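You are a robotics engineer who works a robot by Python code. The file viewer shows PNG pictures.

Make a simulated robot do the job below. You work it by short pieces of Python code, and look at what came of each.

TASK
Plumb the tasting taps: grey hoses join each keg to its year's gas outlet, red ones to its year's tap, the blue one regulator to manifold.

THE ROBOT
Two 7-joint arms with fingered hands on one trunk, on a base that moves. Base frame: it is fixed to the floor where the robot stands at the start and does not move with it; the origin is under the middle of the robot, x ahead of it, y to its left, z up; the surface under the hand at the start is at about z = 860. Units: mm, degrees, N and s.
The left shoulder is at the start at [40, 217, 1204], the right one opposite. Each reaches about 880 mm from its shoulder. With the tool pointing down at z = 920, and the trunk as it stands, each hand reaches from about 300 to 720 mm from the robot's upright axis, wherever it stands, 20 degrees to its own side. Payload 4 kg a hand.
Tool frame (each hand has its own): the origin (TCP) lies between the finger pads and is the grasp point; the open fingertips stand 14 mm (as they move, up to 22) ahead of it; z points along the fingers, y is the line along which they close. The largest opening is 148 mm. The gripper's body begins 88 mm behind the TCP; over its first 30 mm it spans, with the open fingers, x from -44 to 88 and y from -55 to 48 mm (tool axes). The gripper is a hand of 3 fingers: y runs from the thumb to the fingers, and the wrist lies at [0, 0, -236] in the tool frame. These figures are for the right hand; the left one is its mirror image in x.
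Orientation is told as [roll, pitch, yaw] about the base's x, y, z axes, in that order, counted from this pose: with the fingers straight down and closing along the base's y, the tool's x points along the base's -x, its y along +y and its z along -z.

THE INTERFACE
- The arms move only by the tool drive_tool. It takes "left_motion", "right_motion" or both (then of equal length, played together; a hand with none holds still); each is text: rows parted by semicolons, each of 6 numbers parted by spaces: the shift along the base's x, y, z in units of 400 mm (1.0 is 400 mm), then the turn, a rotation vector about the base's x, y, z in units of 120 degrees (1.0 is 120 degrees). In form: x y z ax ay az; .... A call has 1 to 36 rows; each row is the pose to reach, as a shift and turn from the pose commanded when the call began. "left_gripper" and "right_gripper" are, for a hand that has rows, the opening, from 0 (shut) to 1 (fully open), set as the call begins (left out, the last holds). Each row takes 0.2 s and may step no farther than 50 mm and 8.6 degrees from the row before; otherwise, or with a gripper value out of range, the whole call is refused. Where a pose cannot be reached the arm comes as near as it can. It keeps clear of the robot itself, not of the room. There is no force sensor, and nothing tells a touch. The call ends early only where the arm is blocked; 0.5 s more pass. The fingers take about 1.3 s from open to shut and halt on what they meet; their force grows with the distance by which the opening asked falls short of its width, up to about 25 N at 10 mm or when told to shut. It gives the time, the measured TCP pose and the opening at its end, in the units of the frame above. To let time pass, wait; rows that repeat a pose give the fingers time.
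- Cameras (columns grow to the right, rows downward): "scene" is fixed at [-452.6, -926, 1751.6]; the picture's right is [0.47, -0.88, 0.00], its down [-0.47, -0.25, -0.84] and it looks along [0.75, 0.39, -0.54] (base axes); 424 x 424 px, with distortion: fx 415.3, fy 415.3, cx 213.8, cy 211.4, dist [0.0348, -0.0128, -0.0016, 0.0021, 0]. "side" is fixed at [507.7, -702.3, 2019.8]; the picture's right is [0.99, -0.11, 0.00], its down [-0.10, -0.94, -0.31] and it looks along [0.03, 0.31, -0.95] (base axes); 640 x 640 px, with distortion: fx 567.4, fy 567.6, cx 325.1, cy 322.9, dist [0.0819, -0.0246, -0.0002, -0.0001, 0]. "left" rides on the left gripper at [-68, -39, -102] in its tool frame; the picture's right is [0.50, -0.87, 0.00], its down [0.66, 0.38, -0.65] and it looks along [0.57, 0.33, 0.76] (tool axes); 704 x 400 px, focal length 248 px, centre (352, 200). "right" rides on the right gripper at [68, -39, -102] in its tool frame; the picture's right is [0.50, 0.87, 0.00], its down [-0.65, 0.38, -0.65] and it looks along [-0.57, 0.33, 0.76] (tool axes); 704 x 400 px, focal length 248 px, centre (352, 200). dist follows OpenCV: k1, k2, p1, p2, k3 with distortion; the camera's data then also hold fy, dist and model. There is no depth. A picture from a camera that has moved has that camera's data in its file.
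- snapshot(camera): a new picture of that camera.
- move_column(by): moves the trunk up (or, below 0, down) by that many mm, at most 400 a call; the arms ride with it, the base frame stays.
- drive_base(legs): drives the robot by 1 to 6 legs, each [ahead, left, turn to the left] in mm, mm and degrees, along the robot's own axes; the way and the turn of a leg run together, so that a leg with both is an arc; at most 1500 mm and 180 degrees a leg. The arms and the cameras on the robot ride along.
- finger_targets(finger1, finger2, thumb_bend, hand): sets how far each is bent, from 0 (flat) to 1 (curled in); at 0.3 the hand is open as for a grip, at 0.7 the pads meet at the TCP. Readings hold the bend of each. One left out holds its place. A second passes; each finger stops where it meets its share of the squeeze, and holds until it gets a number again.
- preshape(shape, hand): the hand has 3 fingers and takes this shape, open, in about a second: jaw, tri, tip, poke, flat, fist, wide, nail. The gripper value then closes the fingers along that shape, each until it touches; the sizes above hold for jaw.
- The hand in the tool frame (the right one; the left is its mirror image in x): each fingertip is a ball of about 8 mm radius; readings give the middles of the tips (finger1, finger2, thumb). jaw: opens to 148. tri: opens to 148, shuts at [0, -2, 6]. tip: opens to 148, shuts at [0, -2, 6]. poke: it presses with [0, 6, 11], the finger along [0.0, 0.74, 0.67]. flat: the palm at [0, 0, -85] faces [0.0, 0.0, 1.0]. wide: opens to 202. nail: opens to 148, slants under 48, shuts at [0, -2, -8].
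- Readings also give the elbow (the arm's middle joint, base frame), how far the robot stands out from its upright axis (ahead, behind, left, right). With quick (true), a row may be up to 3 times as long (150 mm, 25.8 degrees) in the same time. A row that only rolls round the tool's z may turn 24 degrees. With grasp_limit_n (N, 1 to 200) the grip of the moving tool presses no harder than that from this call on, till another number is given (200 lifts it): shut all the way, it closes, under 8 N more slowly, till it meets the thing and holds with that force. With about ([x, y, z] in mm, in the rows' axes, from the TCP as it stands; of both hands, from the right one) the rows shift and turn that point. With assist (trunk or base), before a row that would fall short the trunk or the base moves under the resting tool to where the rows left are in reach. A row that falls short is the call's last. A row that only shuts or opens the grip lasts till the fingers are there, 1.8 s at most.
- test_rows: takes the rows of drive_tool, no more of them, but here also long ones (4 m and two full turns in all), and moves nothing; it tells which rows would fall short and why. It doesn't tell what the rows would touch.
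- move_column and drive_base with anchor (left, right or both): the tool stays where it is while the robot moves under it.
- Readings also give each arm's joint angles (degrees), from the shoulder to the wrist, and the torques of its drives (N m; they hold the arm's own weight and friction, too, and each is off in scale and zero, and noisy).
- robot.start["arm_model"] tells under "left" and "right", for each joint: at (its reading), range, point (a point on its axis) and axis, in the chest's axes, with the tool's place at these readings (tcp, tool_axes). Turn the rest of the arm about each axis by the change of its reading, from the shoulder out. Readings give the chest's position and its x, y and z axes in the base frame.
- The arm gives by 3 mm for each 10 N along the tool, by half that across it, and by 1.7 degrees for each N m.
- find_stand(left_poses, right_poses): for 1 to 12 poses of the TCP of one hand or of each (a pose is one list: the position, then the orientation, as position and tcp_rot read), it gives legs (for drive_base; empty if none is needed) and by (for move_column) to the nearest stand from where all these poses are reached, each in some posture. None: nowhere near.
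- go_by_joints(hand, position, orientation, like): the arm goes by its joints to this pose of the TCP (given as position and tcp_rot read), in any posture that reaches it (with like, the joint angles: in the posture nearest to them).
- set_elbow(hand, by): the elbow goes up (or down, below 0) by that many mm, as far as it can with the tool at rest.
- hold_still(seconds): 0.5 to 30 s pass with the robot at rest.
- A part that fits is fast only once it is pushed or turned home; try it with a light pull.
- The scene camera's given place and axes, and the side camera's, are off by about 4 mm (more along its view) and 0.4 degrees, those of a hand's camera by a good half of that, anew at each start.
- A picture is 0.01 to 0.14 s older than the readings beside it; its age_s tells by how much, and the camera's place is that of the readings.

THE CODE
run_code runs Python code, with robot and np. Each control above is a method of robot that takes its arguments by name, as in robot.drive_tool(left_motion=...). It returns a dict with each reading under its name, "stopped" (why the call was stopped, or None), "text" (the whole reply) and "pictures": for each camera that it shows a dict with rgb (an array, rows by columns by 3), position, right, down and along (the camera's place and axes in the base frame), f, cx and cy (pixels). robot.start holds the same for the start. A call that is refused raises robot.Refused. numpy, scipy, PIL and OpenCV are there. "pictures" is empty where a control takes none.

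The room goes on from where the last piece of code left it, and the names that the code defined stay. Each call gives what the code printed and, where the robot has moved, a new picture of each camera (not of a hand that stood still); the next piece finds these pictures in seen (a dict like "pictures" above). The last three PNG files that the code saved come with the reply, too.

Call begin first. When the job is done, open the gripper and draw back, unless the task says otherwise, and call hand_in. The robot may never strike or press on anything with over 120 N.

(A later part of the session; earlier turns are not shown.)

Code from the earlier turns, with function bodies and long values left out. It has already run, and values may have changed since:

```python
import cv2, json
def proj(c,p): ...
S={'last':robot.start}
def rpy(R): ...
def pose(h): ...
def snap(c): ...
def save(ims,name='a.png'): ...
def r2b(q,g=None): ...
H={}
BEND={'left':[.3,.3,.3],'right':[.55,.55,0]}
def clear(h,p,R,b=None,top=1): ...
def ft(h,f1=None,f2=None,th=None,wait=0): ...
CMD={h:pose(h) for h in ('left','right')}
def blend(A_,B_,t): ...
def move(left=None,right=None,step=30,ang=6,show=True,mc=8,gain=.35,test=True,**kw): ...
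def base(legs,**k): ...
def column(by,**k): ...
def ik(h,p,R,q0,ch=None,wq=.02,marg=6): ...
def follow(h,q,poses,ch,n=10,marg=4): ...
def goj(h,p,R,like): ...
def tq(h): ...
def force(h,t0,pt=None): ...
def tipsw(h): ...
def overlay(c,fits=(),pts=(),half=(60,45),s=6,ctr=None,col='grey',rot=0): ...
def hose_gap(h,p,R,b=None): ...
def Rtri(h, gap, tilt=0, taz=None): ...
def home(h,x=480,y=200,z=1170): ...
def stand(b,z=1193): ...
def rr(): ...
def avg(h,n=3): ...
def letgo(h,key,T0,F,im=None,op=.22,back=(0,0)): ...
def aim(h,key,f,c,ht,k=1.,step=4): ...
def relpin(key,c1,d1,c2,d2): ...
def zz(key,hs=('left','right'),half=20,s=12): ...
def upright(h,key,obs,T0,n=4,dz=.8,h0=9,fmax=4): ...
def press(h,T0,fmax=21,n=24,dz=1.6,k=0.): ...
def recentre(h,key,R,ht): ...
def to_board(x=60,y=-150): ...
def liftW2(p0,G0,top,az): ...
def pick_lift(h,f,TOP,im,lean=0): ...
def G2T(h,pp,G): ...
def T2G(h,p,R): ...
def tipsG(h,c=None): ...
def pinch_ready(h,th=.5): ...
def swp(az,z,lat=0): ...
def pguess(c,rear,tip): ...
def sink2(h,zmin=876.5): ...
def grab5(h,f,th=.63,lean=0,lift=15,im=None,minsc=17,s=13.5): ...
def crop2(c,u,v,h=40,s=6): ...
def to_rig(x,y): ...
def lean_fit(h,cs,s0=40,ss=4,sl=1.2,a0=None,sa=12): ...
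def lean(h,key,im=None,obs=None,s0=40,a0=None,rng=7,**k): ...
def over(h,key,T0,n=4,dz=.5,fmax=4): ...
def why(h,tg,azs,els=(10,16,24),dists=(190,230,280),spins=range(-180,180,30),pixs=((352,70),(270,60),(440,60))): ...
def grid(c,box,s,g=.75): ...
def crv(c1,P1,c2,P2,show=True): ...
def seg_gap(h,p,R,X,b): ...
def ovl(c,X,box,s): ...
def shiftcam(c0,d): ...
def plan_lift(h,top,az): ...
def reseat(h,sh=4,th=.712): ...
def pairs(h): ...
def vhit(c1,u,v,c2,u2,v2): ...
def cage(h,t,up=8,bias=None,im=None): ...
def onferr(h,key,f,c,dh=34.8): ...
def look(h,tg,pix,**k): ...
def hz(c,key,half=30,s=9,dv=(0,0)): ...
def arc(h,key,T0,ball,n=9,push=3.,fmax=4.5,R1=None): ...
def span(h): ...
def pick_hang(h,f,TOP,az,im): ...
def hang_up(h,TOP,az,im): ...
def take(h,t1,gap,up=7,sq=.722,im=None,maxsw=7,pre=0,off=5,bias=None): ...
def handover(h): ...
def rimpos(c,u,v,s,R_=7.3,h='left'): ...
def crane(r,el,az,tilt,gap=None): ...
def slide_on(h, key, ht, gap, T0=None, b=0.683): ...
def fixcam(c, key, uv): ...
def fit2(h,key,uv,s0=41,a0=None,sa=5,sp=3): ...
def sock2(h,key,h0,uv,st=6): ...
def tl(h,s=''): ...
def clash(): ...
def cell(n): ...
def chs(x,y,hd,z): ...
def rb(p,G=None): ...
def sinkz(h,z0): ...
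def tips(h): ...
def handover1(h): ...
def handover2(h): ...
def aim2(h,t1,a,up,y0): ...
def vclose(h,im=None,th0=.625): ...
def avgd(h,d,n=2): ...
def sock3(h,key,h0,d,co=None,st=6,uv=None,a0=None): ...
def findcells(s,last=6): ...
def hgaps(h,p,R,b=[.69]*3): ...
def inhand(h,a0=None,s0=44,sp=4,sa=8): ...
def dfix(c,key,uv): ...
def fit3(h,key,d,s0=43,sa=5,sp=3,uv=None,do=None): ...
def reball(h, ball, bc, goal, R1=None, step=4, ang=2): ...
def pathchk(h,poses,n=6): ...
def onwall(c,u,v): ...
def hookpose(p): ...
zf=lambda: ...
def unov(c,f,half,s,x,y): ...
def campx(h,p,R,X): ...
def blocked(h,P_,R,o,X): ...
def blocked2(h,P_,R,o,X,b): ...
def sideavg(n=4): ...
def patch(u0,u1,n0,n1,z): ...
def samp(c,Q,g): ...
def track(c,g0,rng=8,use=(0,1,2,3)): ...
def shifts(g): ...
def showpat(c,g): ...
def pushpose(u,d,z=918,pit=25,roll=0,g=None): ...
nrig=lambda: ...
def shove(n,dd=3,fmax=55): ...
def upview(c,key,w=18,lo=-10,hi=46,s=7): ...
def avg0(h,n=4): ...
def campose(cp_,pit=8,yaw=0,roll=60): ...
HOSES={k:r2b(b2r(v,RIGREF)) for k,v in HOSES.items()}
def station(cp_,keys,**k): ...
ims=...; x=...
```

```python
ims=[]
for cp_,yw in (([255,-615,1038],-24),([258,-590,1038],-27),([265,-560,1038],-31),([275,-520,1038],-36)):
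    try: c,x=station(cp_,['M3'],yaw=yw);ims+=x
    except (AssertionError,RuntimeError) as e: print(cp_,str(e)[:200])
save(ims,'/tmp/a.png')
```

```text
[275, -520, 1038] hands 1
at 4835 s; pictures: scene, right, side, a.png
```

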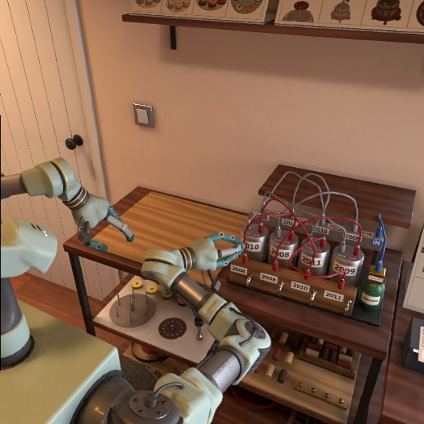

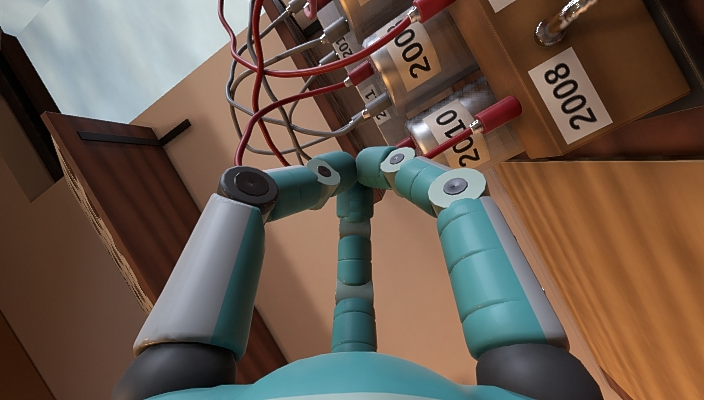

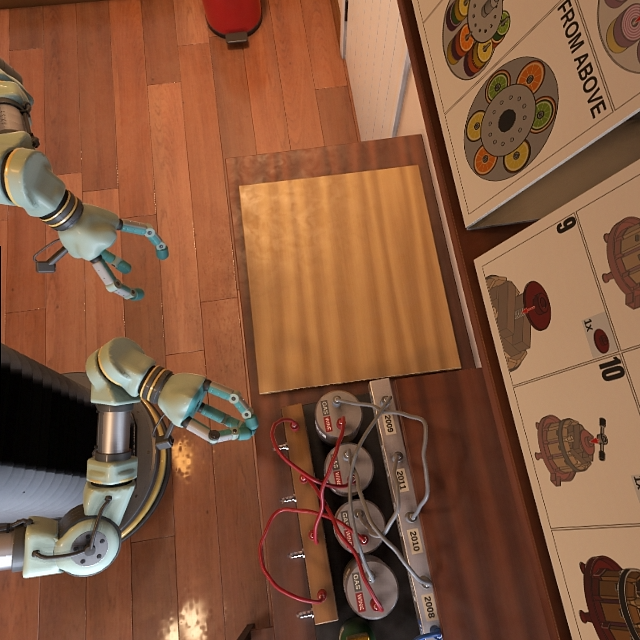

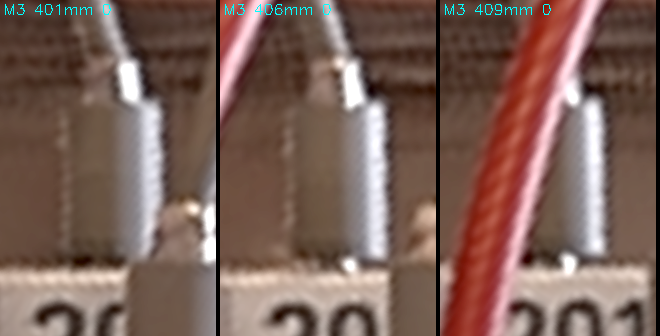

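```python
move(right=campose([230,-620,1060]),step=12,show=False)
b=S['last']['robot x, y, heading'];base([[-400-b[0],0,0]]);column(1230-S['last']['chest position'][2])
home('right')
s_=sideavg(3);sc=snap('scene')
def drawh(c,box,s):
    x=grid(c,box,s)
    for k,X in HOSES.items():
        for uv in proj(c,X[::2]): cv2.circle(x,(int((uv[0]-box[2]+.5)*s),int((uv[1]-box[0]+.5)*s)),2,(0,255,0),-1)
    E=np.array([[644.5+0.031*(-507-y),y,1097] for y in range(-960,-500,20)])
    for uv in proj(c,E): cv2.circle(x,(int((uv[0]-box[2]+.5)*s),int((uv[1]-box[0]+.5)*s)),2,(0,255,255),-1)
    return x
save([drawh(s_,(380,640,250,470),4),drawh(sc,(160,320,225,395),6)],'/tmp/a.png');print(r2b(H['M3']))
```

```text
base [-398.3, -469.3, -0.6] None
chest [-390.4, -468.9, 1229.8] None
plan [104.  55. -78. 123. 121. -98.  69.] 0.0
right [  81.4 -670.9 1169. ] [ 30.2   0.  -60. ] gap 0.0 q [102  55 -76 124 120 -99  71] elb [-134 -970 1292]
[ 641.68 -721.33 1033.4 ]
at 4844 s; pictures: scene, right, left, side, a.png
```

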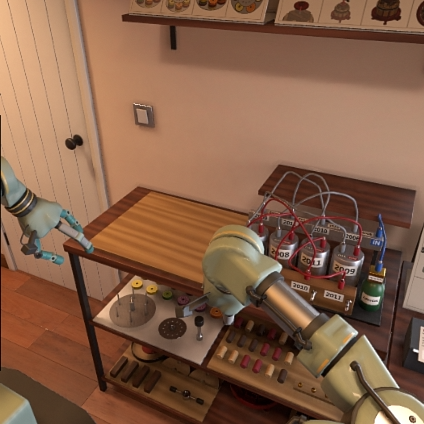

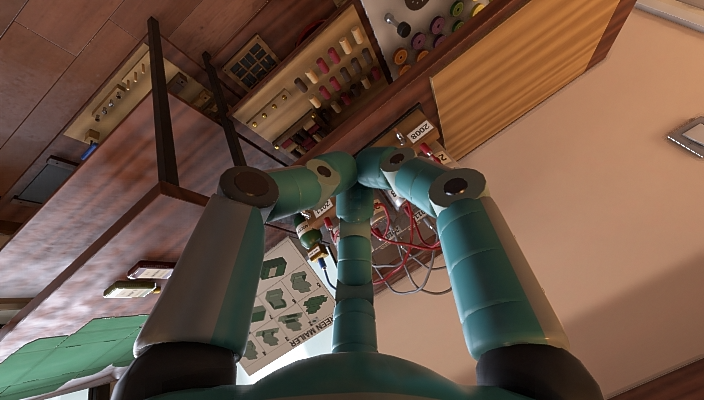

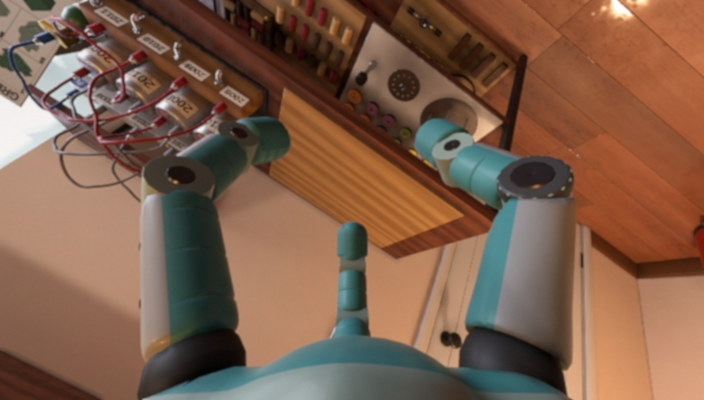

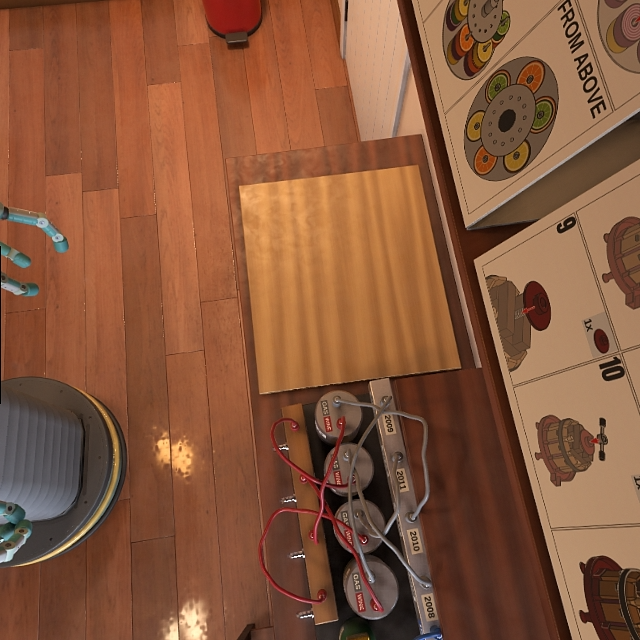

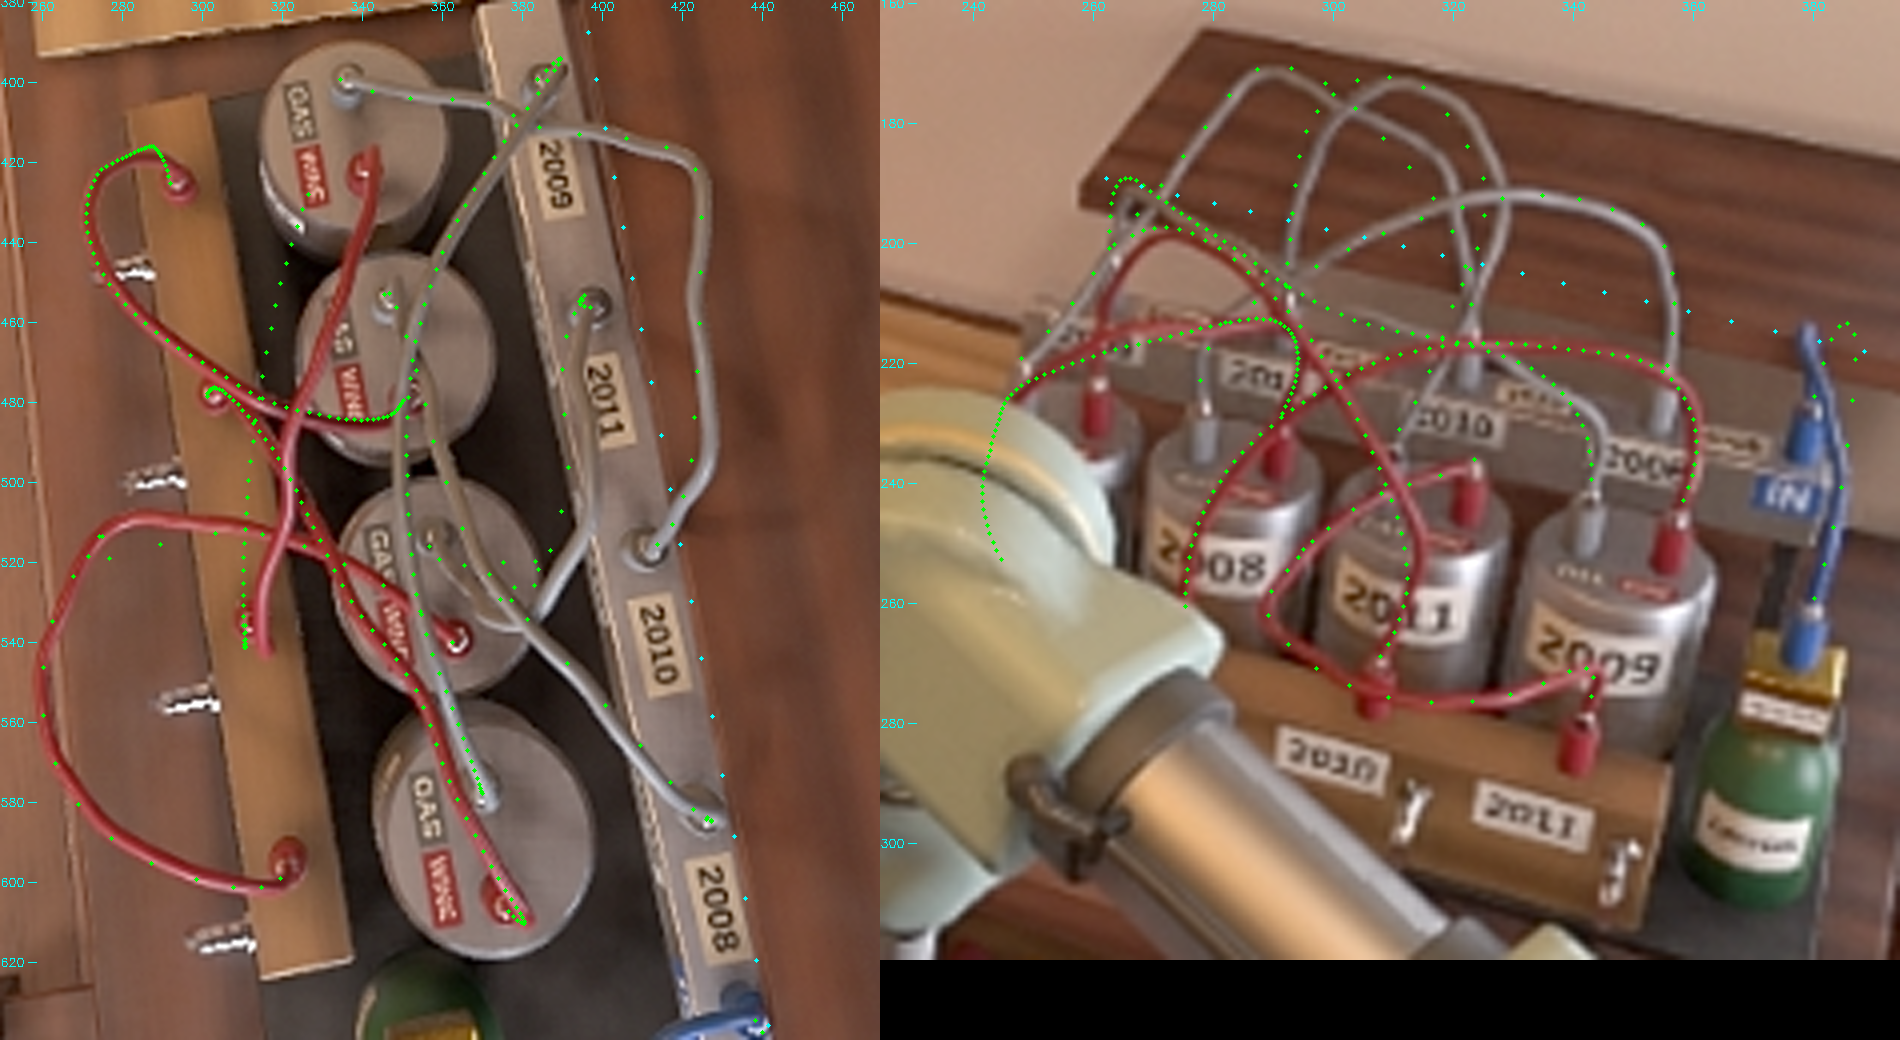

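```python
PM=r2b(H['M3']);BP=[.672,.672,0.]
def fpose(P_,R): return np.array(P_,float)-R@np.array([0,6.3,6.]),R
for g_,tl_ in ((180,15),(180,20),(185,18),(190,20)):
    RM=Rtri('right',g_,tl_,g_);tg=fpose(PM+[-3,0,33],RM);print(g_,tl_,clear('right',*tg,b=BP,top=4),hgaps('right',*tg,b=BP))
RM=Rtri('right',182,18,182)
for bx,by,cz in ((20,-560,1290),(20,-620,1290),(40,-520,1290),(30,-560,1330)):
    ch=stand((bx,by),cz);q,e=ik('right',*fpose(PM+[-9,0,215],RM),[100,30,-80,90,140,-110,-60],ch);q2,e2=follow('right',q,[fpose(PM+[-3,0,25],RM)],ch);print(bx,by,cz,np.round(q),round(e,1),np.round(q2),round(e2,1))
print([ (j['range']) for j in robot.start['arm_model']['right']['joints']] if 'joints' in robot.start['arm_model']['right'] else robot.start['arm_model']['right'].keys())
```

```text
180 15 [(-5.0, 'plugM3', 'f2_2'), (7.7, 'shelf', 'f2_2'), (24.8, 'man', 'f1_2'), (49.6, 'plugM2', 'f2_1')] {'B': (-14, 'neck'), 'C': (-12, 'palm'), 'A': (0, 'f1_2')}
180 20 [(-5.0, 'plugM3', 'f2_2'), (7.7, 'shelf', 'f2_2'), (24.8, 'man', 'f1_2'), (49.4, 'plugM2', 'f2_1')] {'B': (-18, 'neck'), 'C': (-16, 'palm'), 'A': (0, 'f1_2')}
185 18 [(-5.2, 'plugM3', 'f1_2'), (7.5, 'shelf', 'f1_2'), (24.8, 'man', 'f1_2'), (52.0, 'plugM2', 'f2_1')] {'B': (-15, 'neck'), 'C': (-15, 'palm'), 'A': (0, 'f1_2')}
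190 20 [(-5.5, 'plugM3', 'f1_2'), (6.8, 'shelf', 'f1_2'), (24.8, 'man', 'f1_2'), (49.9, 'plugM4', 'f1_1')] {'B': (-17, 'palm'), 'C': (-14, 'palm'), 'A': (0, 'f1_2')}
20 -560 1290 [ 103.   27.  -77.   77.  127. -123.  -90.] 0.0 [  81.   30.  -76.   86.  102. -107.  -95.] 0.0
20 -620 1290 [ 104.   19.  -79.   74.  126. -122.  -86.] 0.0 [  83.   22.  -79.   83.  101. -106.  -90.] 0.0
40 -520 1290 [ 103.   33.  -76.   83.  129. -125.  -89.] 0.0 [  79.   36.  -73.   92.  103. -108.  -95.] 0.0
30 -560 1330 [  99.   29.  -77.   84.  123. -120.  -88.] 0.0 [  77.   31.  -76.   88.   97. -103.  -94.] 0.0
dict_keys(['at', 'range', 'point', 'axis', 'slides', 'tcp', 'tool_axes'])
at 4844 s; pictures: none, as the robot has not moved
```

```python
print(robot.start['arm_model']['right']['range'])
h='right';ft(h,.645,.645,0.,wait=.5);print(tips(h))
column(1310-S['last']['chest position'][2])
b=S['last']['robot x, y, heading'];off=np.array([b[0]-20,b[1]+570,0])
top_=fpose(PM+[-12,0,225],RM)
goj(h,top_[0]+off,RM,[100,26,-78,78,125,-121,-88])
rr();d=-off
for t in (.5,.7,.85,1): print(t,[(k,round(hose_gap(k,CMD[k][0]+d*t,CMD[k][1])),clear(k,CMD[k][0]+d*t,CMD[k][1])) for k in ('left','right')])
```

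```text
[[-66.0, 170.0], [-23.0, 147.0], [-147.0, 147.0], [2.0, 144.0], [-164.0, 164.0], [-164.0, 164.0], [-172.0, 172.0]]
[[16.2, 10.0, 5.8], [-16.4, 9.2, 6.5], [0.8, -105.7, -9.7]]
chest [-390.9, -469.1, 1309.2] None
plan [ 103.   26.  -77.   80.  126. -122.  -88.] 0.0
right [ 216.3 -618.2 1266.5] [-17.9   0.3  92. ] gap 115.5 q [ 103   26  -77   81  127 -123  -86] elb [ -31 -828 1397]
  left [  88. -275. 1235.] r [44.3 45.4 45.3] [102, 56, -77, 125, 120, -98, 70]
  right [ 218. -618. 1261.] r [ 19.   18.8 116.5] [103, 26, -77, 81, 127, -123, -86]
0.5 [('left', 271, (340.6, 'plugG1', 'f1_2')), ('right', 114, (227.8, 'upper', 'wrist'))]
0.7 [('left', 224, (279.2, 'plugG1', 'f1_2')), ('right', 92, (146.6, 'upper', 'wrist'))]
0.85 [('left', 205, (242.0, 'upper', 'wrist')), ('right', 46, (86.9, 'upper', 'wrist'))]
1 [('left', 183, (183.9, 'upper', 'wrist')), ('right', 44, (30.9, 'upper', 'wrist'))]
at 4851 s; pictures: scene, right, left, side
```

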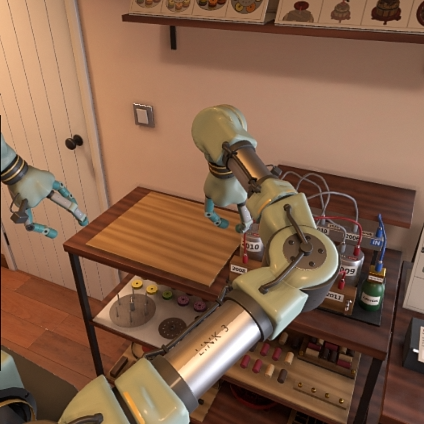

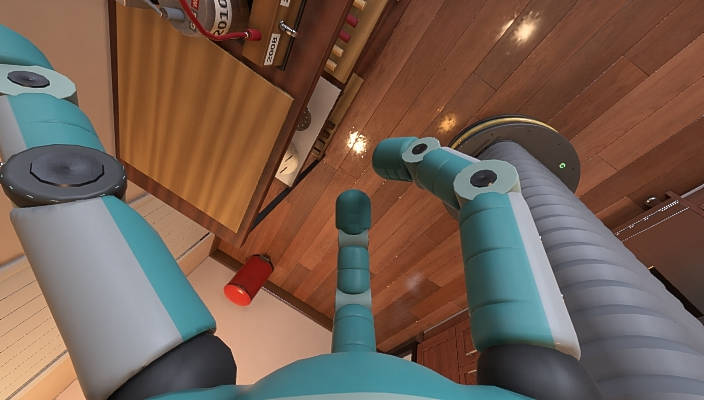

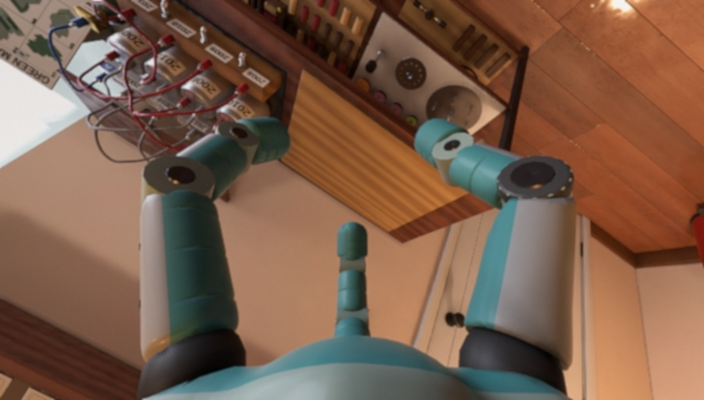

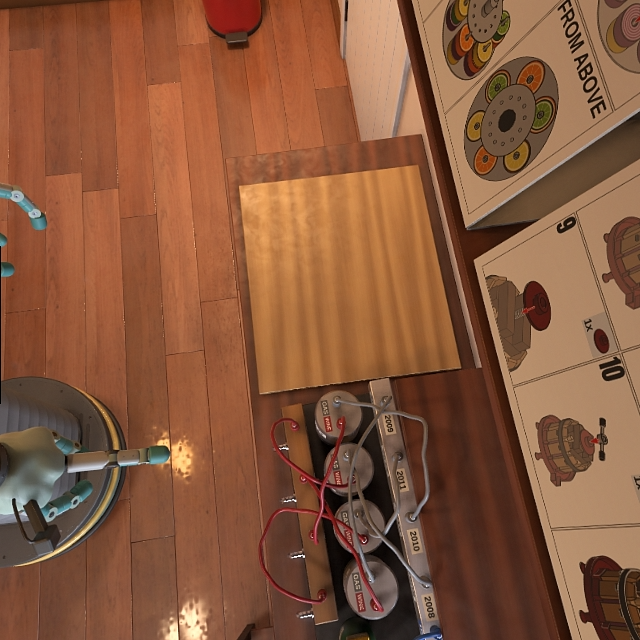

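```python
b=S['last']['robot x, y, heading'];print(b,S['last']['chest position'],pose('right')[0],pose('left')[0],BEND)
print(PM,rpy(RM))
for dz in [225,200,180,150,120,90,60,45,36,33]:
    for dx in (-12,-3):
        p,R=fpose(PM+[dx,0,dz],RM)
        print(dz,dx,clear('right',p,R,[.645,.645,0],top=2),hgaps('right',p,R,[.645,.645,0]))
```

```text
[-398.2, -469.3, -0.6] [-389.2, -468.3, 1311.6] [ 216.3 -618.2 1266.5] [  85.1 -273.2 1239.8] {'left': [0.51, 0.51, 0.51], 'right': [0.645, 0.645, 0.0]}
[ 641.68 -721.33 1033.4 ] [-18.   0.  92.]
225 -12 [(32.2, 'upper', 'wrist'), (112.3, 'wall', 'f3_2')] {}
225 -3 [(24.8, 'upper', 'wrist'), (103.3, 'wall', 'f3_2')] {}
200 -12 [(48.0, 'upper', 'wrist'), (112.3, 'wall', 'f3_2')] {}
200 -3 [(41.8, 'upper', 'wrist'), (103.3, 'wall', 'f3_2')] {}
180 -12 [(62.8, 'upper', 'wrist'), (112.3, 'shelf', 'f1_2')] {'B': (6, 'f2_1')}
180 -3 [(57.4, 'upper', 'wrist'), (103.3, 'wall', 'f3_2')] {}
150 -12 [(83.1, 'shelf', 'f1_2'), (87.4, 'upper', 'wrist')] {'B': (-13, 'f2_1')}
150 -3 [(81.2, 'shelf', 'f1_2'), (82.9, 'upper', 'wrist')] {'B': (-5, 'f2_0')}
120 -12 [(54.5, 'shelf', 'f1_2'), (77.5, 'plugM3', 'f1_2')] {'B': (-7, 'f2_0'), 'C': (-4, 'f1_1')}
120 -3 [(51.8, 'shelf', 'f1_2'), (77.0, 'plugM3', 'f1_2')] {'B': (-11, 'f2_0'), 'C': (2, 'f1_1')}
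90 -12 [(28.5, 'shelf', 'f1_2'), (47.9, 'plugM3', 'f1_2')] {'B': (-7, 'palm'), 'C': (-10, 'f1_0')}
90 -3 [(23.5, 'shelf', 'f1_2'), (47.1, 'plugM3', 'f1_2')] {'B': (-10, 'palm'), 'C': (-9, 'f1_0')}
60 -12 [(15.3, 'shelf', 'f1_2'), (19.4, 'plugM3', 'f1_2')] {'B': (-16, 'palm'), 'C': (-7, 'f1_0')}
60 -3 [(6.3, 'shelf', 'f1_2'), (17.7, 'plugM3', 'f1_2')] {'B': (-14, 'palm'), 'C': (-9, 'f1_0'), 'A': (4, 'f2_2')}
45 -12 [(7.4, 'plugM3', 'f1_2'), (15.3, 'shelf', 'f1_2')] {'B': (-9, 'palm'), 'C': (-18, 'palm')}
45 -3 [(4.2, 'plugM3', 'f1_2'), (6.3, 'shelf', 'f1_2')] {'B': (-13, 'palm'), 'C': (-16, 'palm'), 'A': (5, 'f2_2')}
36 -12 [(4.1, 'plugM3', 'f1_2'), (16.6, 'shelf', 'f1_2')] {'B': (-13, 'neck'), 'C': (-13, 'palm')}
36 -3 [(-0.5, 'plugM3', 'f1_2'), (8.4, 'shelf', 'f1_2')] {'B': (-14, 'neck'), 'C': (-12, 'palm'), 'A': (5, 'f1_2')}
33 -12 [(4.1, 'plugM3', 'f1_2'), (17.8, 'shelf', 'f1_2')] {'B': (-15, 'neck'), 'C': (-12, 'palm')}
33 -3 [(-0.6, 'plugM3', 'f1_2'), (10.0, 'shelf', 'f1_2')] {'B': (-16, 'neck'), 'C': (-14, 'palm'), 'A': (5, 'f1_2')}
at 4851 s; pictures: none, as the robot has not moved
```

```python
h='right'
pt,R=fpose(PM+[-12,0,203],RM);p0=pose(h)[0]
print(pt,p0)
for x in np.linspace(p0[0],pt[0],12):
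    p=np.array([x,pt[1],pt[2]]);print(round(x),clear(h,p,R),round(hose_gap(h,p,R)))
pl,Rl=pose('left')
for x in np.linspace(0,pt[0]-p0[0],5):
    p=pl+[x,pt[1]-p0[1],0];print('L',p.round(),clear('left',p,Rl),round(hose_gap('left',p,Rl)))
print({k:v for k,v in S['last'].items() if 'stands' in k or 'elbow' in k or 'out' in k})
```

```text
[ 633.81 -721.18 1244.05] [ 216.3 -618.2 1266.5]
216 (333.2, 'plugG3', 'f3_2') 219
254 (308.9, 'plugG3', 'f3_2') 197
292 (287.4, 'plugG3', 'f3_2') 175
330 (269.5, 'plugG3', 'f3_2') 158
368 (255.8, 'plugG3', 'f3_2') 142
406 (236.0, 'shelf', 'f3_2') 113
444 (216.1, 'plugG3', 'f2_2') 89
482 (180.1, 'upper', 'wrist') 76
520 (144.3, 'upper', 'wrist') 76
558 (109.3, 'upper', 'wrist') 44
596 (76.0, 'upper', 'wrist') 19
634 (45.9, 'upper', 'wrist') 25
L [  85. -376. 1240.] (445.8, 'table', 'f2_2') 392
L [ 189. -376. 1240.] (389.9, 'plugT1', 'f1_2') 308
L [ 294. -376. 1240.] (320.8, 'plugG1', 'f2_2') 237
L [ 398. -376. 1240.] (255.1, 'plugG1', 'f1_2') 196
L [ 503. -376. 1240.] (184.6, 'upper', 'wrist') 181
{'left_elbow': [-130.9, 30.4, 1363.9], 'right_elbow': [-30.8, -827.7, 1397.3], 'stands out': [730.0, 276.0, 574.0, 424.0]}
at 4851 s; pictures: none, as the robot has not moved
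```

```python
move(right=(np.r_[p0[:2],pt[2]],RM),step=10)
base([[1,-103,0]]);print(pose(h)[0])
base([[340,0,0]]);print(pose(h)[0],clear(h,*pose(h)),hose_gap(h,*pose(h)))
```

```text
right [ 214.9 -620.4 1245.2] [-18.   -0.4  92. ] gap 115.1 q [ 100   27  -77   84  124 -121  -86] elb [ -30 -832 1380]
base [-396.1, -577.1, -0.6] None
[ 214.6 -725.4 1243.9]
base [-49.0, -577.4, -0.7] None
[ 557.9 -728.7 1244.3] (110.7, 'upper', 'wrist') 45.741663322577516
at 4857 s; pictures: scene, right, left, side
```

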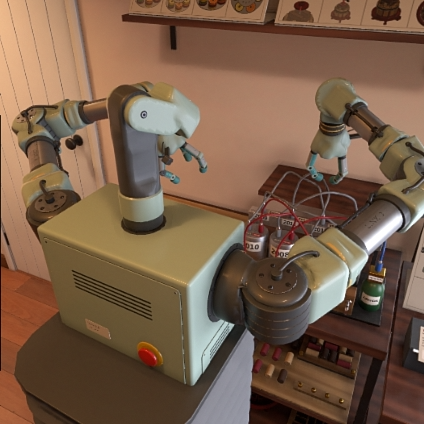

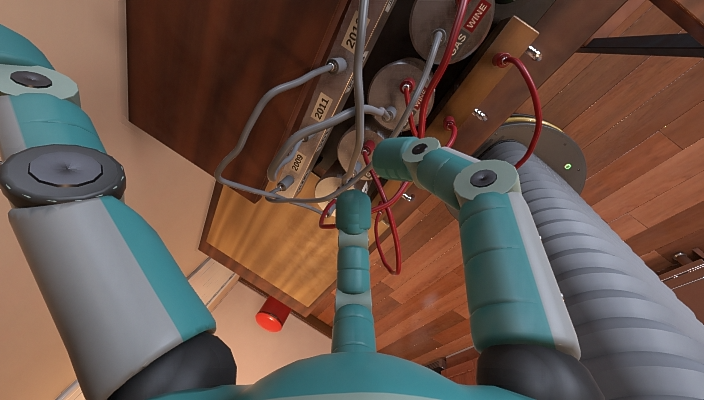

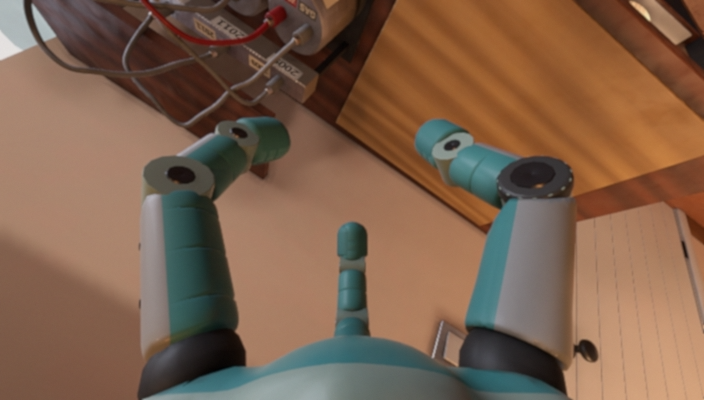

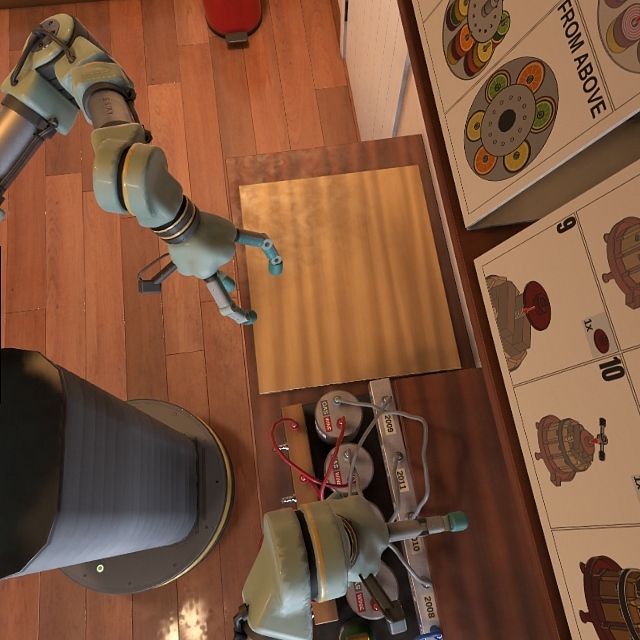

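```python
base([[70,6,0]]);print(pose(h)[0],clear(h,*pose(h)),hose_gap(h,*pose(h)))
tg=fpose(PM+[-10,0,195],RM)
print(follow(h,S['last'][h+'_joint angles'],[tg,fpose(PM+[-10,0,55],RM),fpose(PM+[-3,0,30],RM)],None))
```

```text
base [22.9, -568.9, -0.4] None
[ 632.  -722.4 1243.6] (48.3, 'upper', 'wrist') 23.72286210676055
(array([  79.63,   28.01,  -75.42,   86.46,   99.62, -106.73,  -92.96]), np.float64(0.003969115623287183))
at 4859 s; pictures: scene, right, left, side
```

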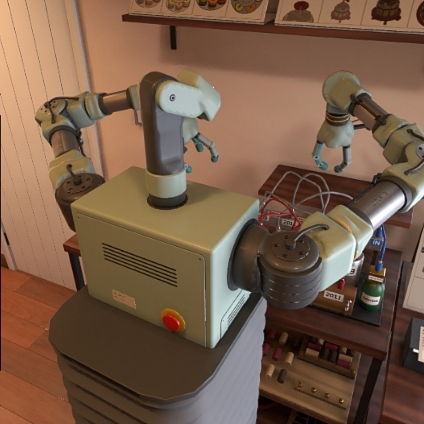

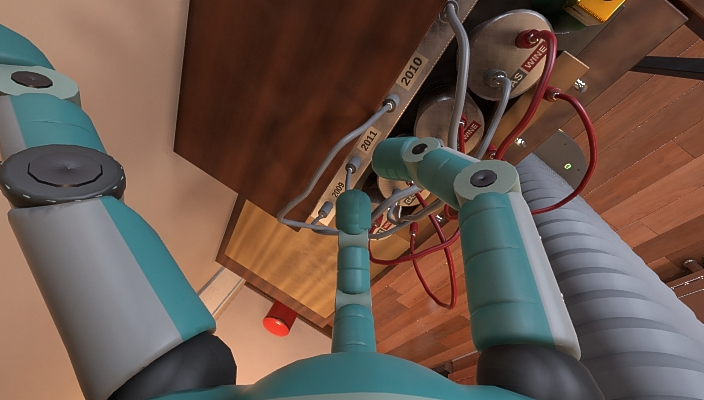

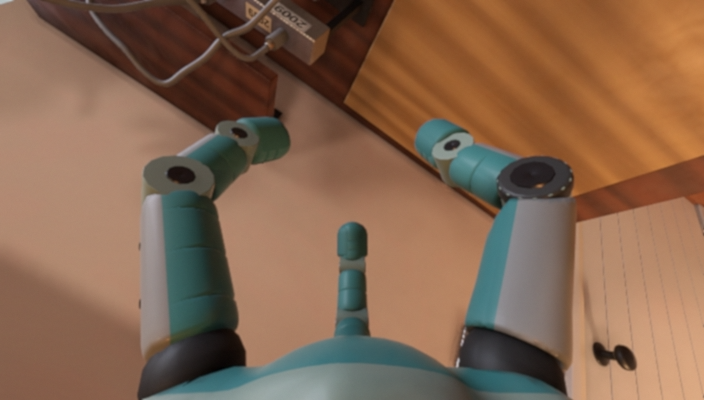

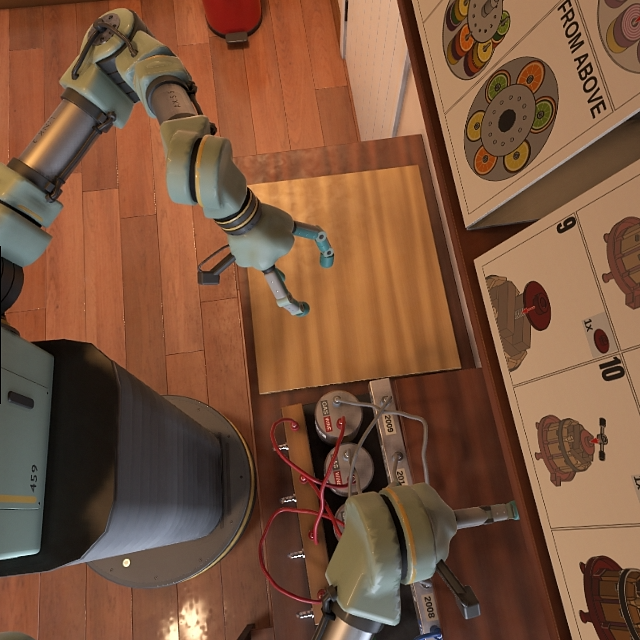

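```python
def down_to(dz,dx=-10,dy=0,step=10,fl=7):
    T0=tq(h);p=CMD[h][0];tg=fpose(PM+[dx,dy,dz],RM);n=int(np.ceil(np.linalg.norm(tg[0]-p)/step));s0=CMD[h]
    log=[]
    for i in range(n):
        move(right=blend(s0,tg,(i+1)/n),step=5,show=False,mc=4,gain=0,test=False)
        F=force(h,T0);log.append(F.round(1).tolist())
    print(log)
move(right=fpose(PM+[-10,0,200],RM),step=5,show=False)
down_to(125)
print(pose(h)[0],tipsw(h).round(1))
c=avg0(h,3)
save([overlay(c,pts=[PM,PM+[0,0,27]],half=(110,80),s=4)])
```

```text
[[-0.6, 0.0, 0.5], [-1.1, -0.6, 0.1], [-0.7, -0.3, 0.4], [-0.9, -0.6, 0.6], [-0.7, -0.6, 0.6], [-0.9, -0.9, 0.9], [-0.7, -0.5, 1.0], [-1.4, -1.0, 1.7]]
[ 634.5 -722.3 1167.2] [[ 627.4 -738.8 1158.7]
 [ 627.1 -706.2 1158.1]
 [ 740.7 -717.6 1221.2]]
at 4867 s; pictures: scene, right, side, a.png
```

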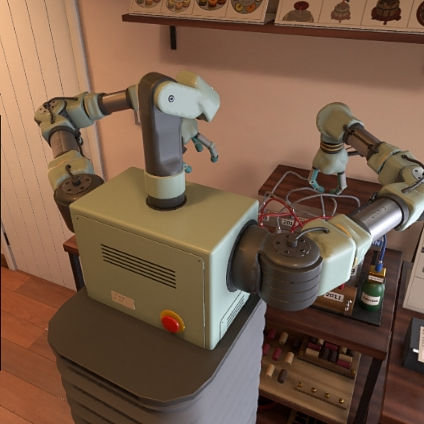

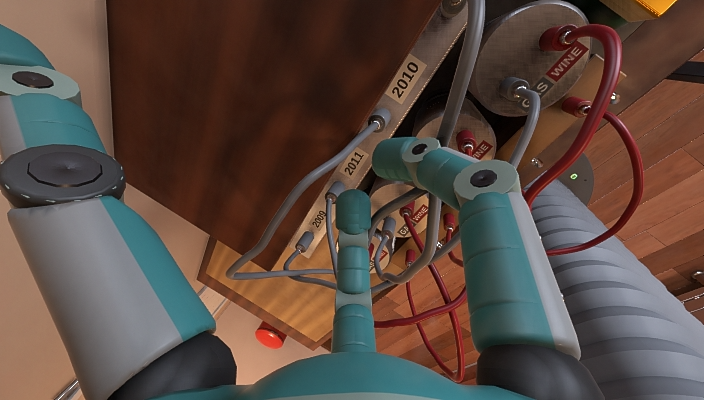

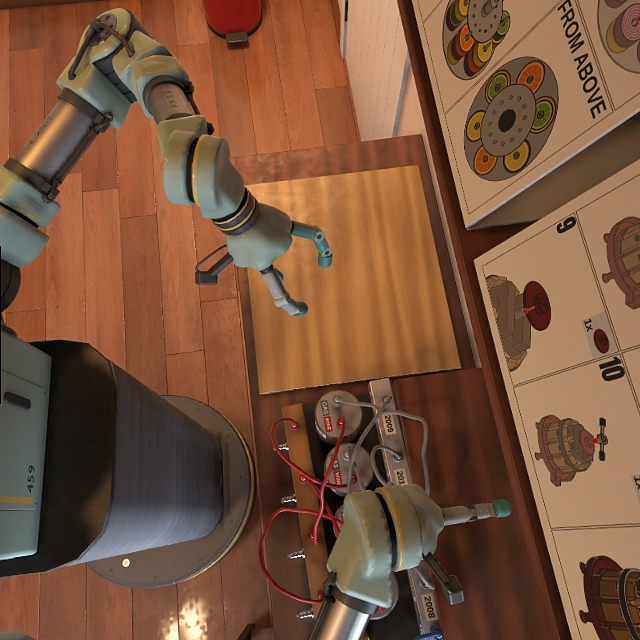

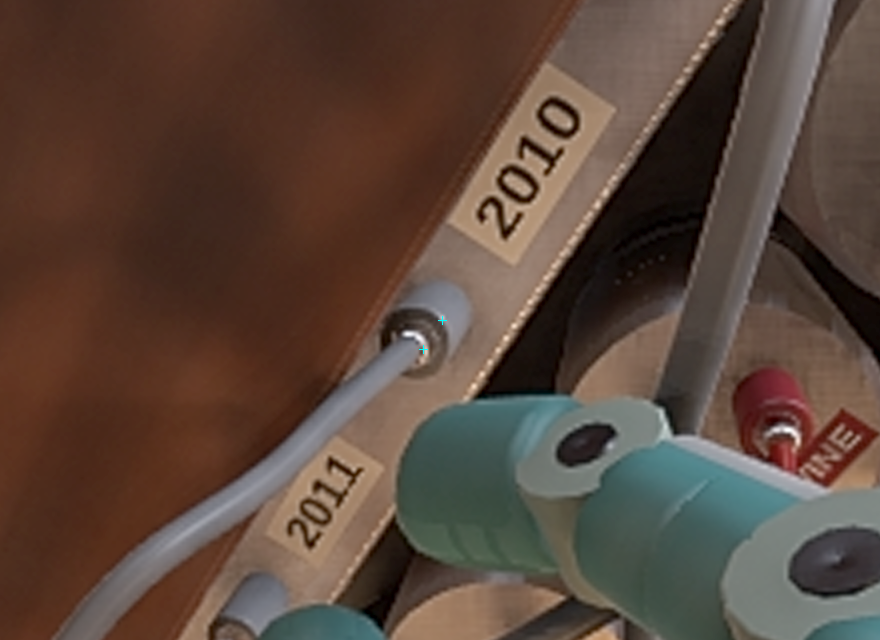

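```python
down_to(60,dx=-9)
print(pose(h)[0],tipsw(h).round(1))
c=avg0(h,3)
save([overlay(c,pts=[PM,PM+[0,0,27]],half=(110,80),s=4)])
```

```text
[[0.5, 0.3, 0.1], [0.6, -0.0, -0.4], [0.8, -0.1, -0.6], [1.0, 0.1, -0.7], [1.2, 0.2, -1.1], [1.5, -0.0, -1.2], [1.7, -0.2, -1.5]]
[ 637.2 -720.2 1102.9] [[ 630.7 -737.6 1096.1]
 [ 629.8 -704.1 1093.8]
 [ 743.4 -715.7 1156.9]]
at 4872 s; pictures: scene, right, side, a.png
```

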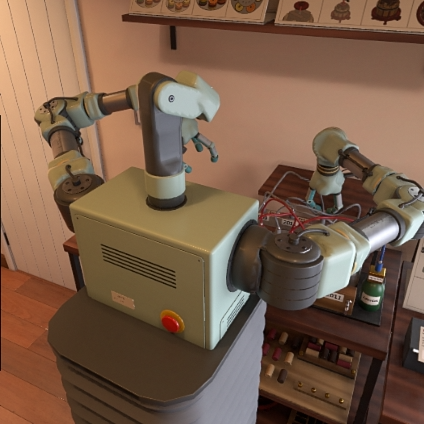

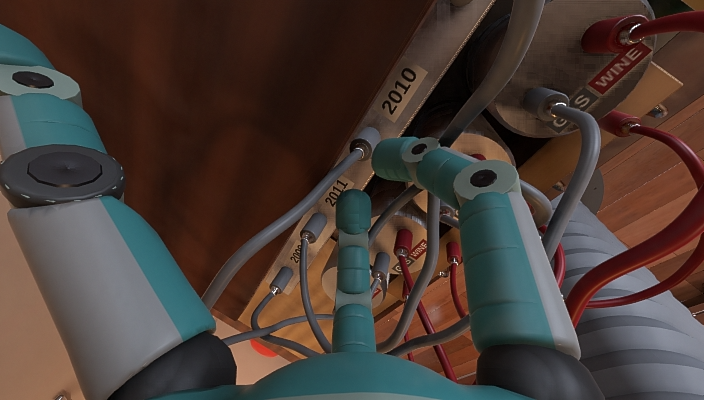

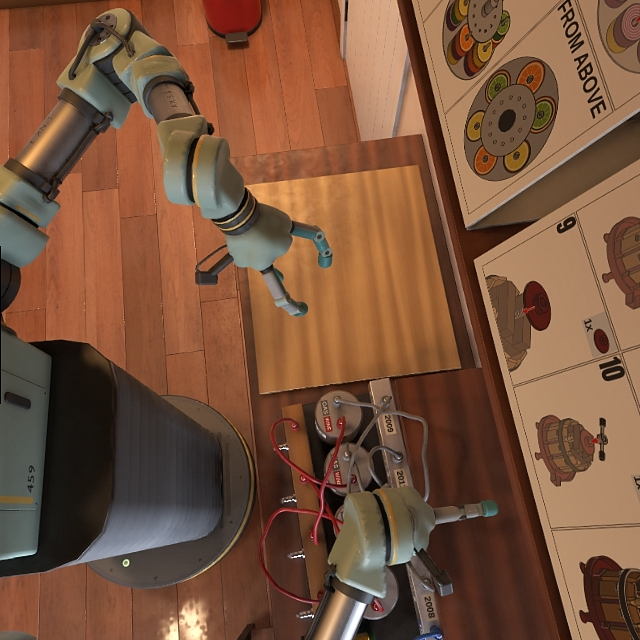

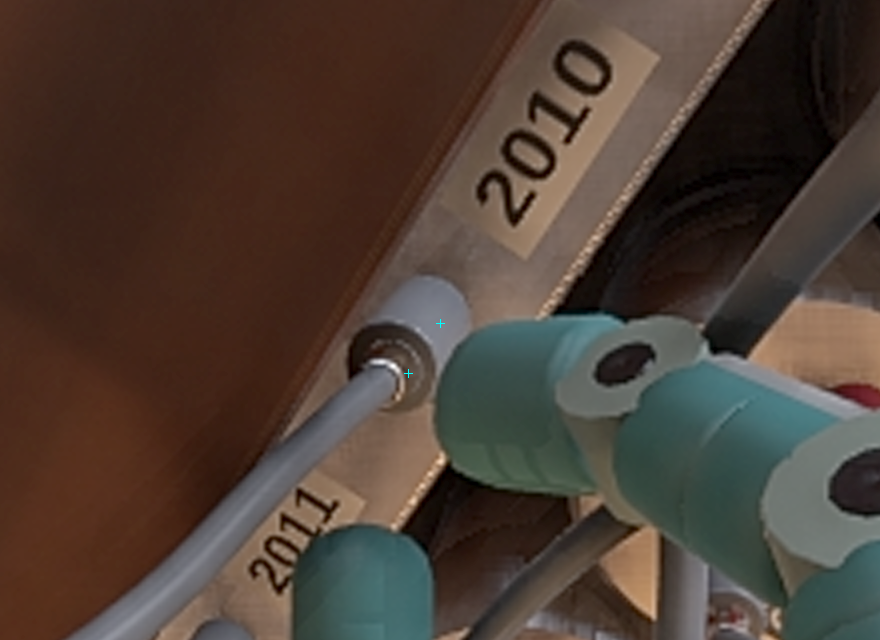

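```python
def ray_(c,uv):
    d=np.array(c['along'])+np.array(c['right'])*(uv[0]-c['cx'])/c['f']+np.array(c['down'])*(uv[1]-c['cy'])/c['f'];return np.array(c['position']),d/np.linalg.norm(d)
def atz(c,uv,z):
    o,d=ray_(c,uv);return o+d*(z-o[2])/d[2]
ctr=proj(c,PM);x0=int(round(ctr[0]-110));y0=int(round(ctr[1]-80))
U=lambda X,Y:np.array([x0+(X+.5)/4-.5,y0+(Y+.5)/4-.5])
print(c['position'])
for z in (26,28,30): print(z,atz(c,U(392,367),PM[2]+z).round(1))
for z in (0,2): print(z,atz(c,U(430,314),PM[2]+z).round(1))
for X,Y in ((545,0),(400,228),(290,420),(170,640)): print(atz(c,U(X,Y),1079).round(1),atz(c,U(X,Y),1097).round(1))
T=tipsw(h)
save([overlay(c,pts=[PM,PM+[0,0,27],T[0],T[1]]+[np.array([644.5+.031*(-507-y),y,z]) for y in np.arange(-780,-660,10) for z in (1079,1097)],half=(110,80),s=4)])
```

```text
[ 645.99 -785.93 1210.9 ]
26 [ 644.3 -720.  1059.4]
28 [ 644.3 -720.9 1061.4]
30 [ 644.3 -721.8 1063.4]
0 [ 644.2 -721.6 1033.4]
2 [ 644.2 -722.3 1035.4]
[ 655.4 -775.9 1079. ] [ 654.1 -777.2 1097. ]
[ 654.5 -744.9 1079. ] [ 653.4 -750.5 1097. ]
[ 652.1 -711.7 1079. ] [ 651.3 -721.9 1097. ]
[ 647.4 -660.6 1079. ] [ 647.2 -677.7 1097. ]
at 4872 s; pictures: a.png
```

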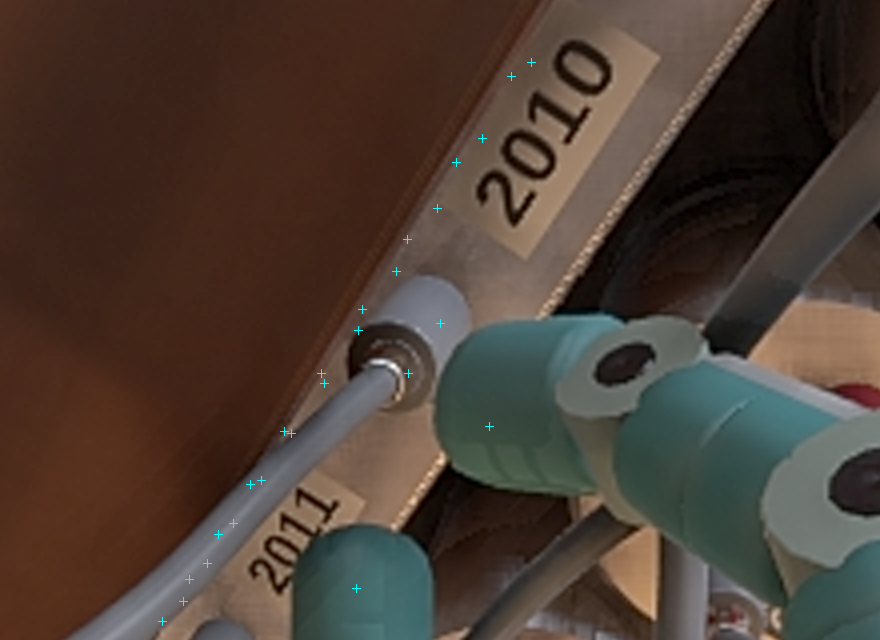

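```python
PM0=PM.copy();PM=np.array([644.3,-721.3,1033.4])
for dz in (50,43,36,32):
    print(dz,clear(h,*fpose(PM+[-3,0,dz],RM),[.672,.672,0],top=2))
down_to(46,dx=-9,step=7)
T0=tq(h)
move(right=fpose(PM+[-3,0,43],RM),step=2,show=False,mc=None)
print(force(h,T0).round(1),pose(h)[0],(tipsw(h)-PM).round(1))
c=avg0(h,3);T=tipsw(h)
save([overlay(c,pts=[PM+[0,0,28],PM,T[0],T[1]],half=(70,55),s=6)])
```

```text
50 [(1.5, 'shelf', 'f1_2'), (7.4, 'plugM3', 'f1_2')]
43 [(0.5, 'plugM3', 'f1_2'), (1.5, 'shelf', 'f1_2')]
36 [(-5.2, 'plugM3', 'f1_2'), (4.0, 'shelf', 'f1_2')]
32 [(-5.4, 'plugM3', 'f1_2'), (6.8, 'shelf', 'f1_2')]
[[-0.2, -0.2, 0.2], [0.5, 0.3, -0.5], [-0.3, -0.0, -0.2]]
[-0.2  0.   0.1] [ 643.8 -721.2 1084.4] [[ -7.  -17.3  44.2]
 [ -7.9  16.2  41.9]
 [105.9   4.6 104.6]]
at 4875 s; pictures: scene, right, side, a.png
```

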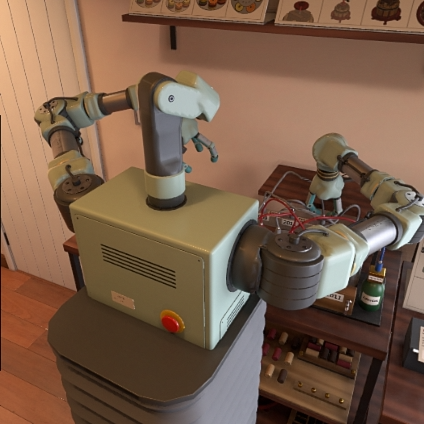

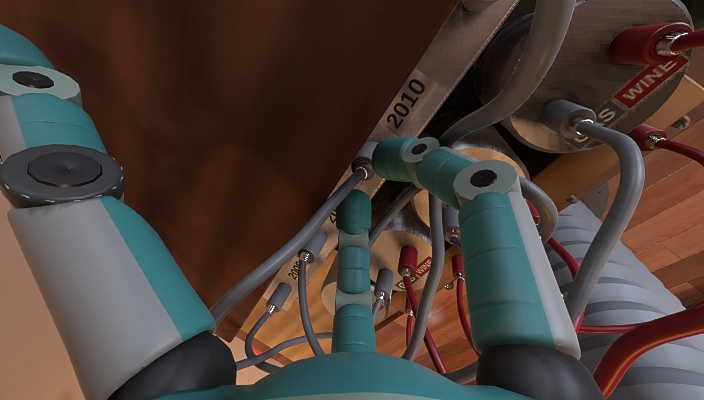

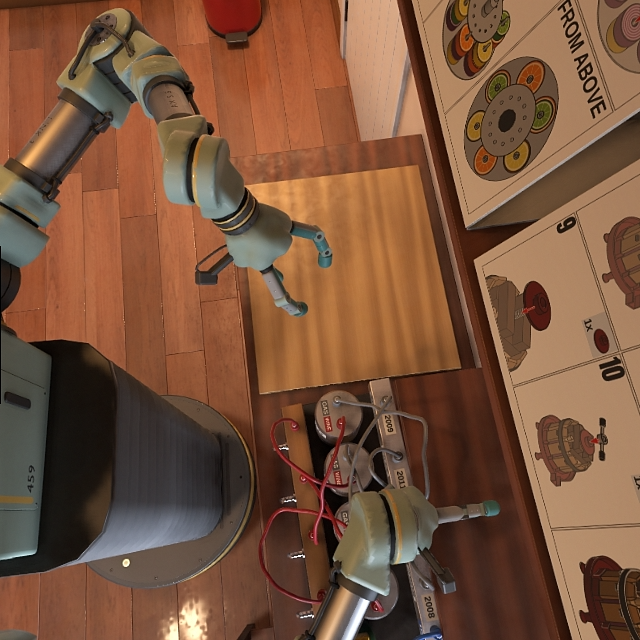

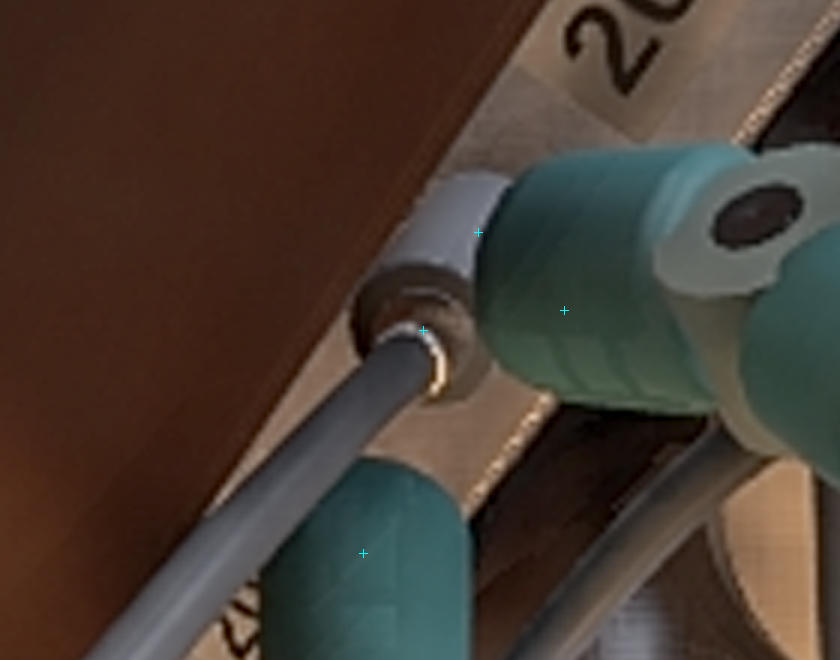

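```python
move(right=fpose(PM+[-3,0,38.5],RM),step=2,show=False,mc=None)
T0=tq(h)
ft(h,.672,.672,None,wait=.6)
print(force(h,T0).round(1),pose(h)[0],(tipsw(h)-PM).round(1))
c=avg0(h,3);T=tipsw(h)
save([overlay(c,pts=[PM+[0,0,28],PM,T[0],T[1]],half=(70,55),s=6)])
```

```text
[-0.1  0.5  0.2] [ 645.3 -721.3 1078.4] [[ -2.8 -12.3  36.9]
 [ -4.4  12.6  37.3]
 [107.    4.1  99.3]]
at 4877 s; pictures: scene, right, side, a.png
```

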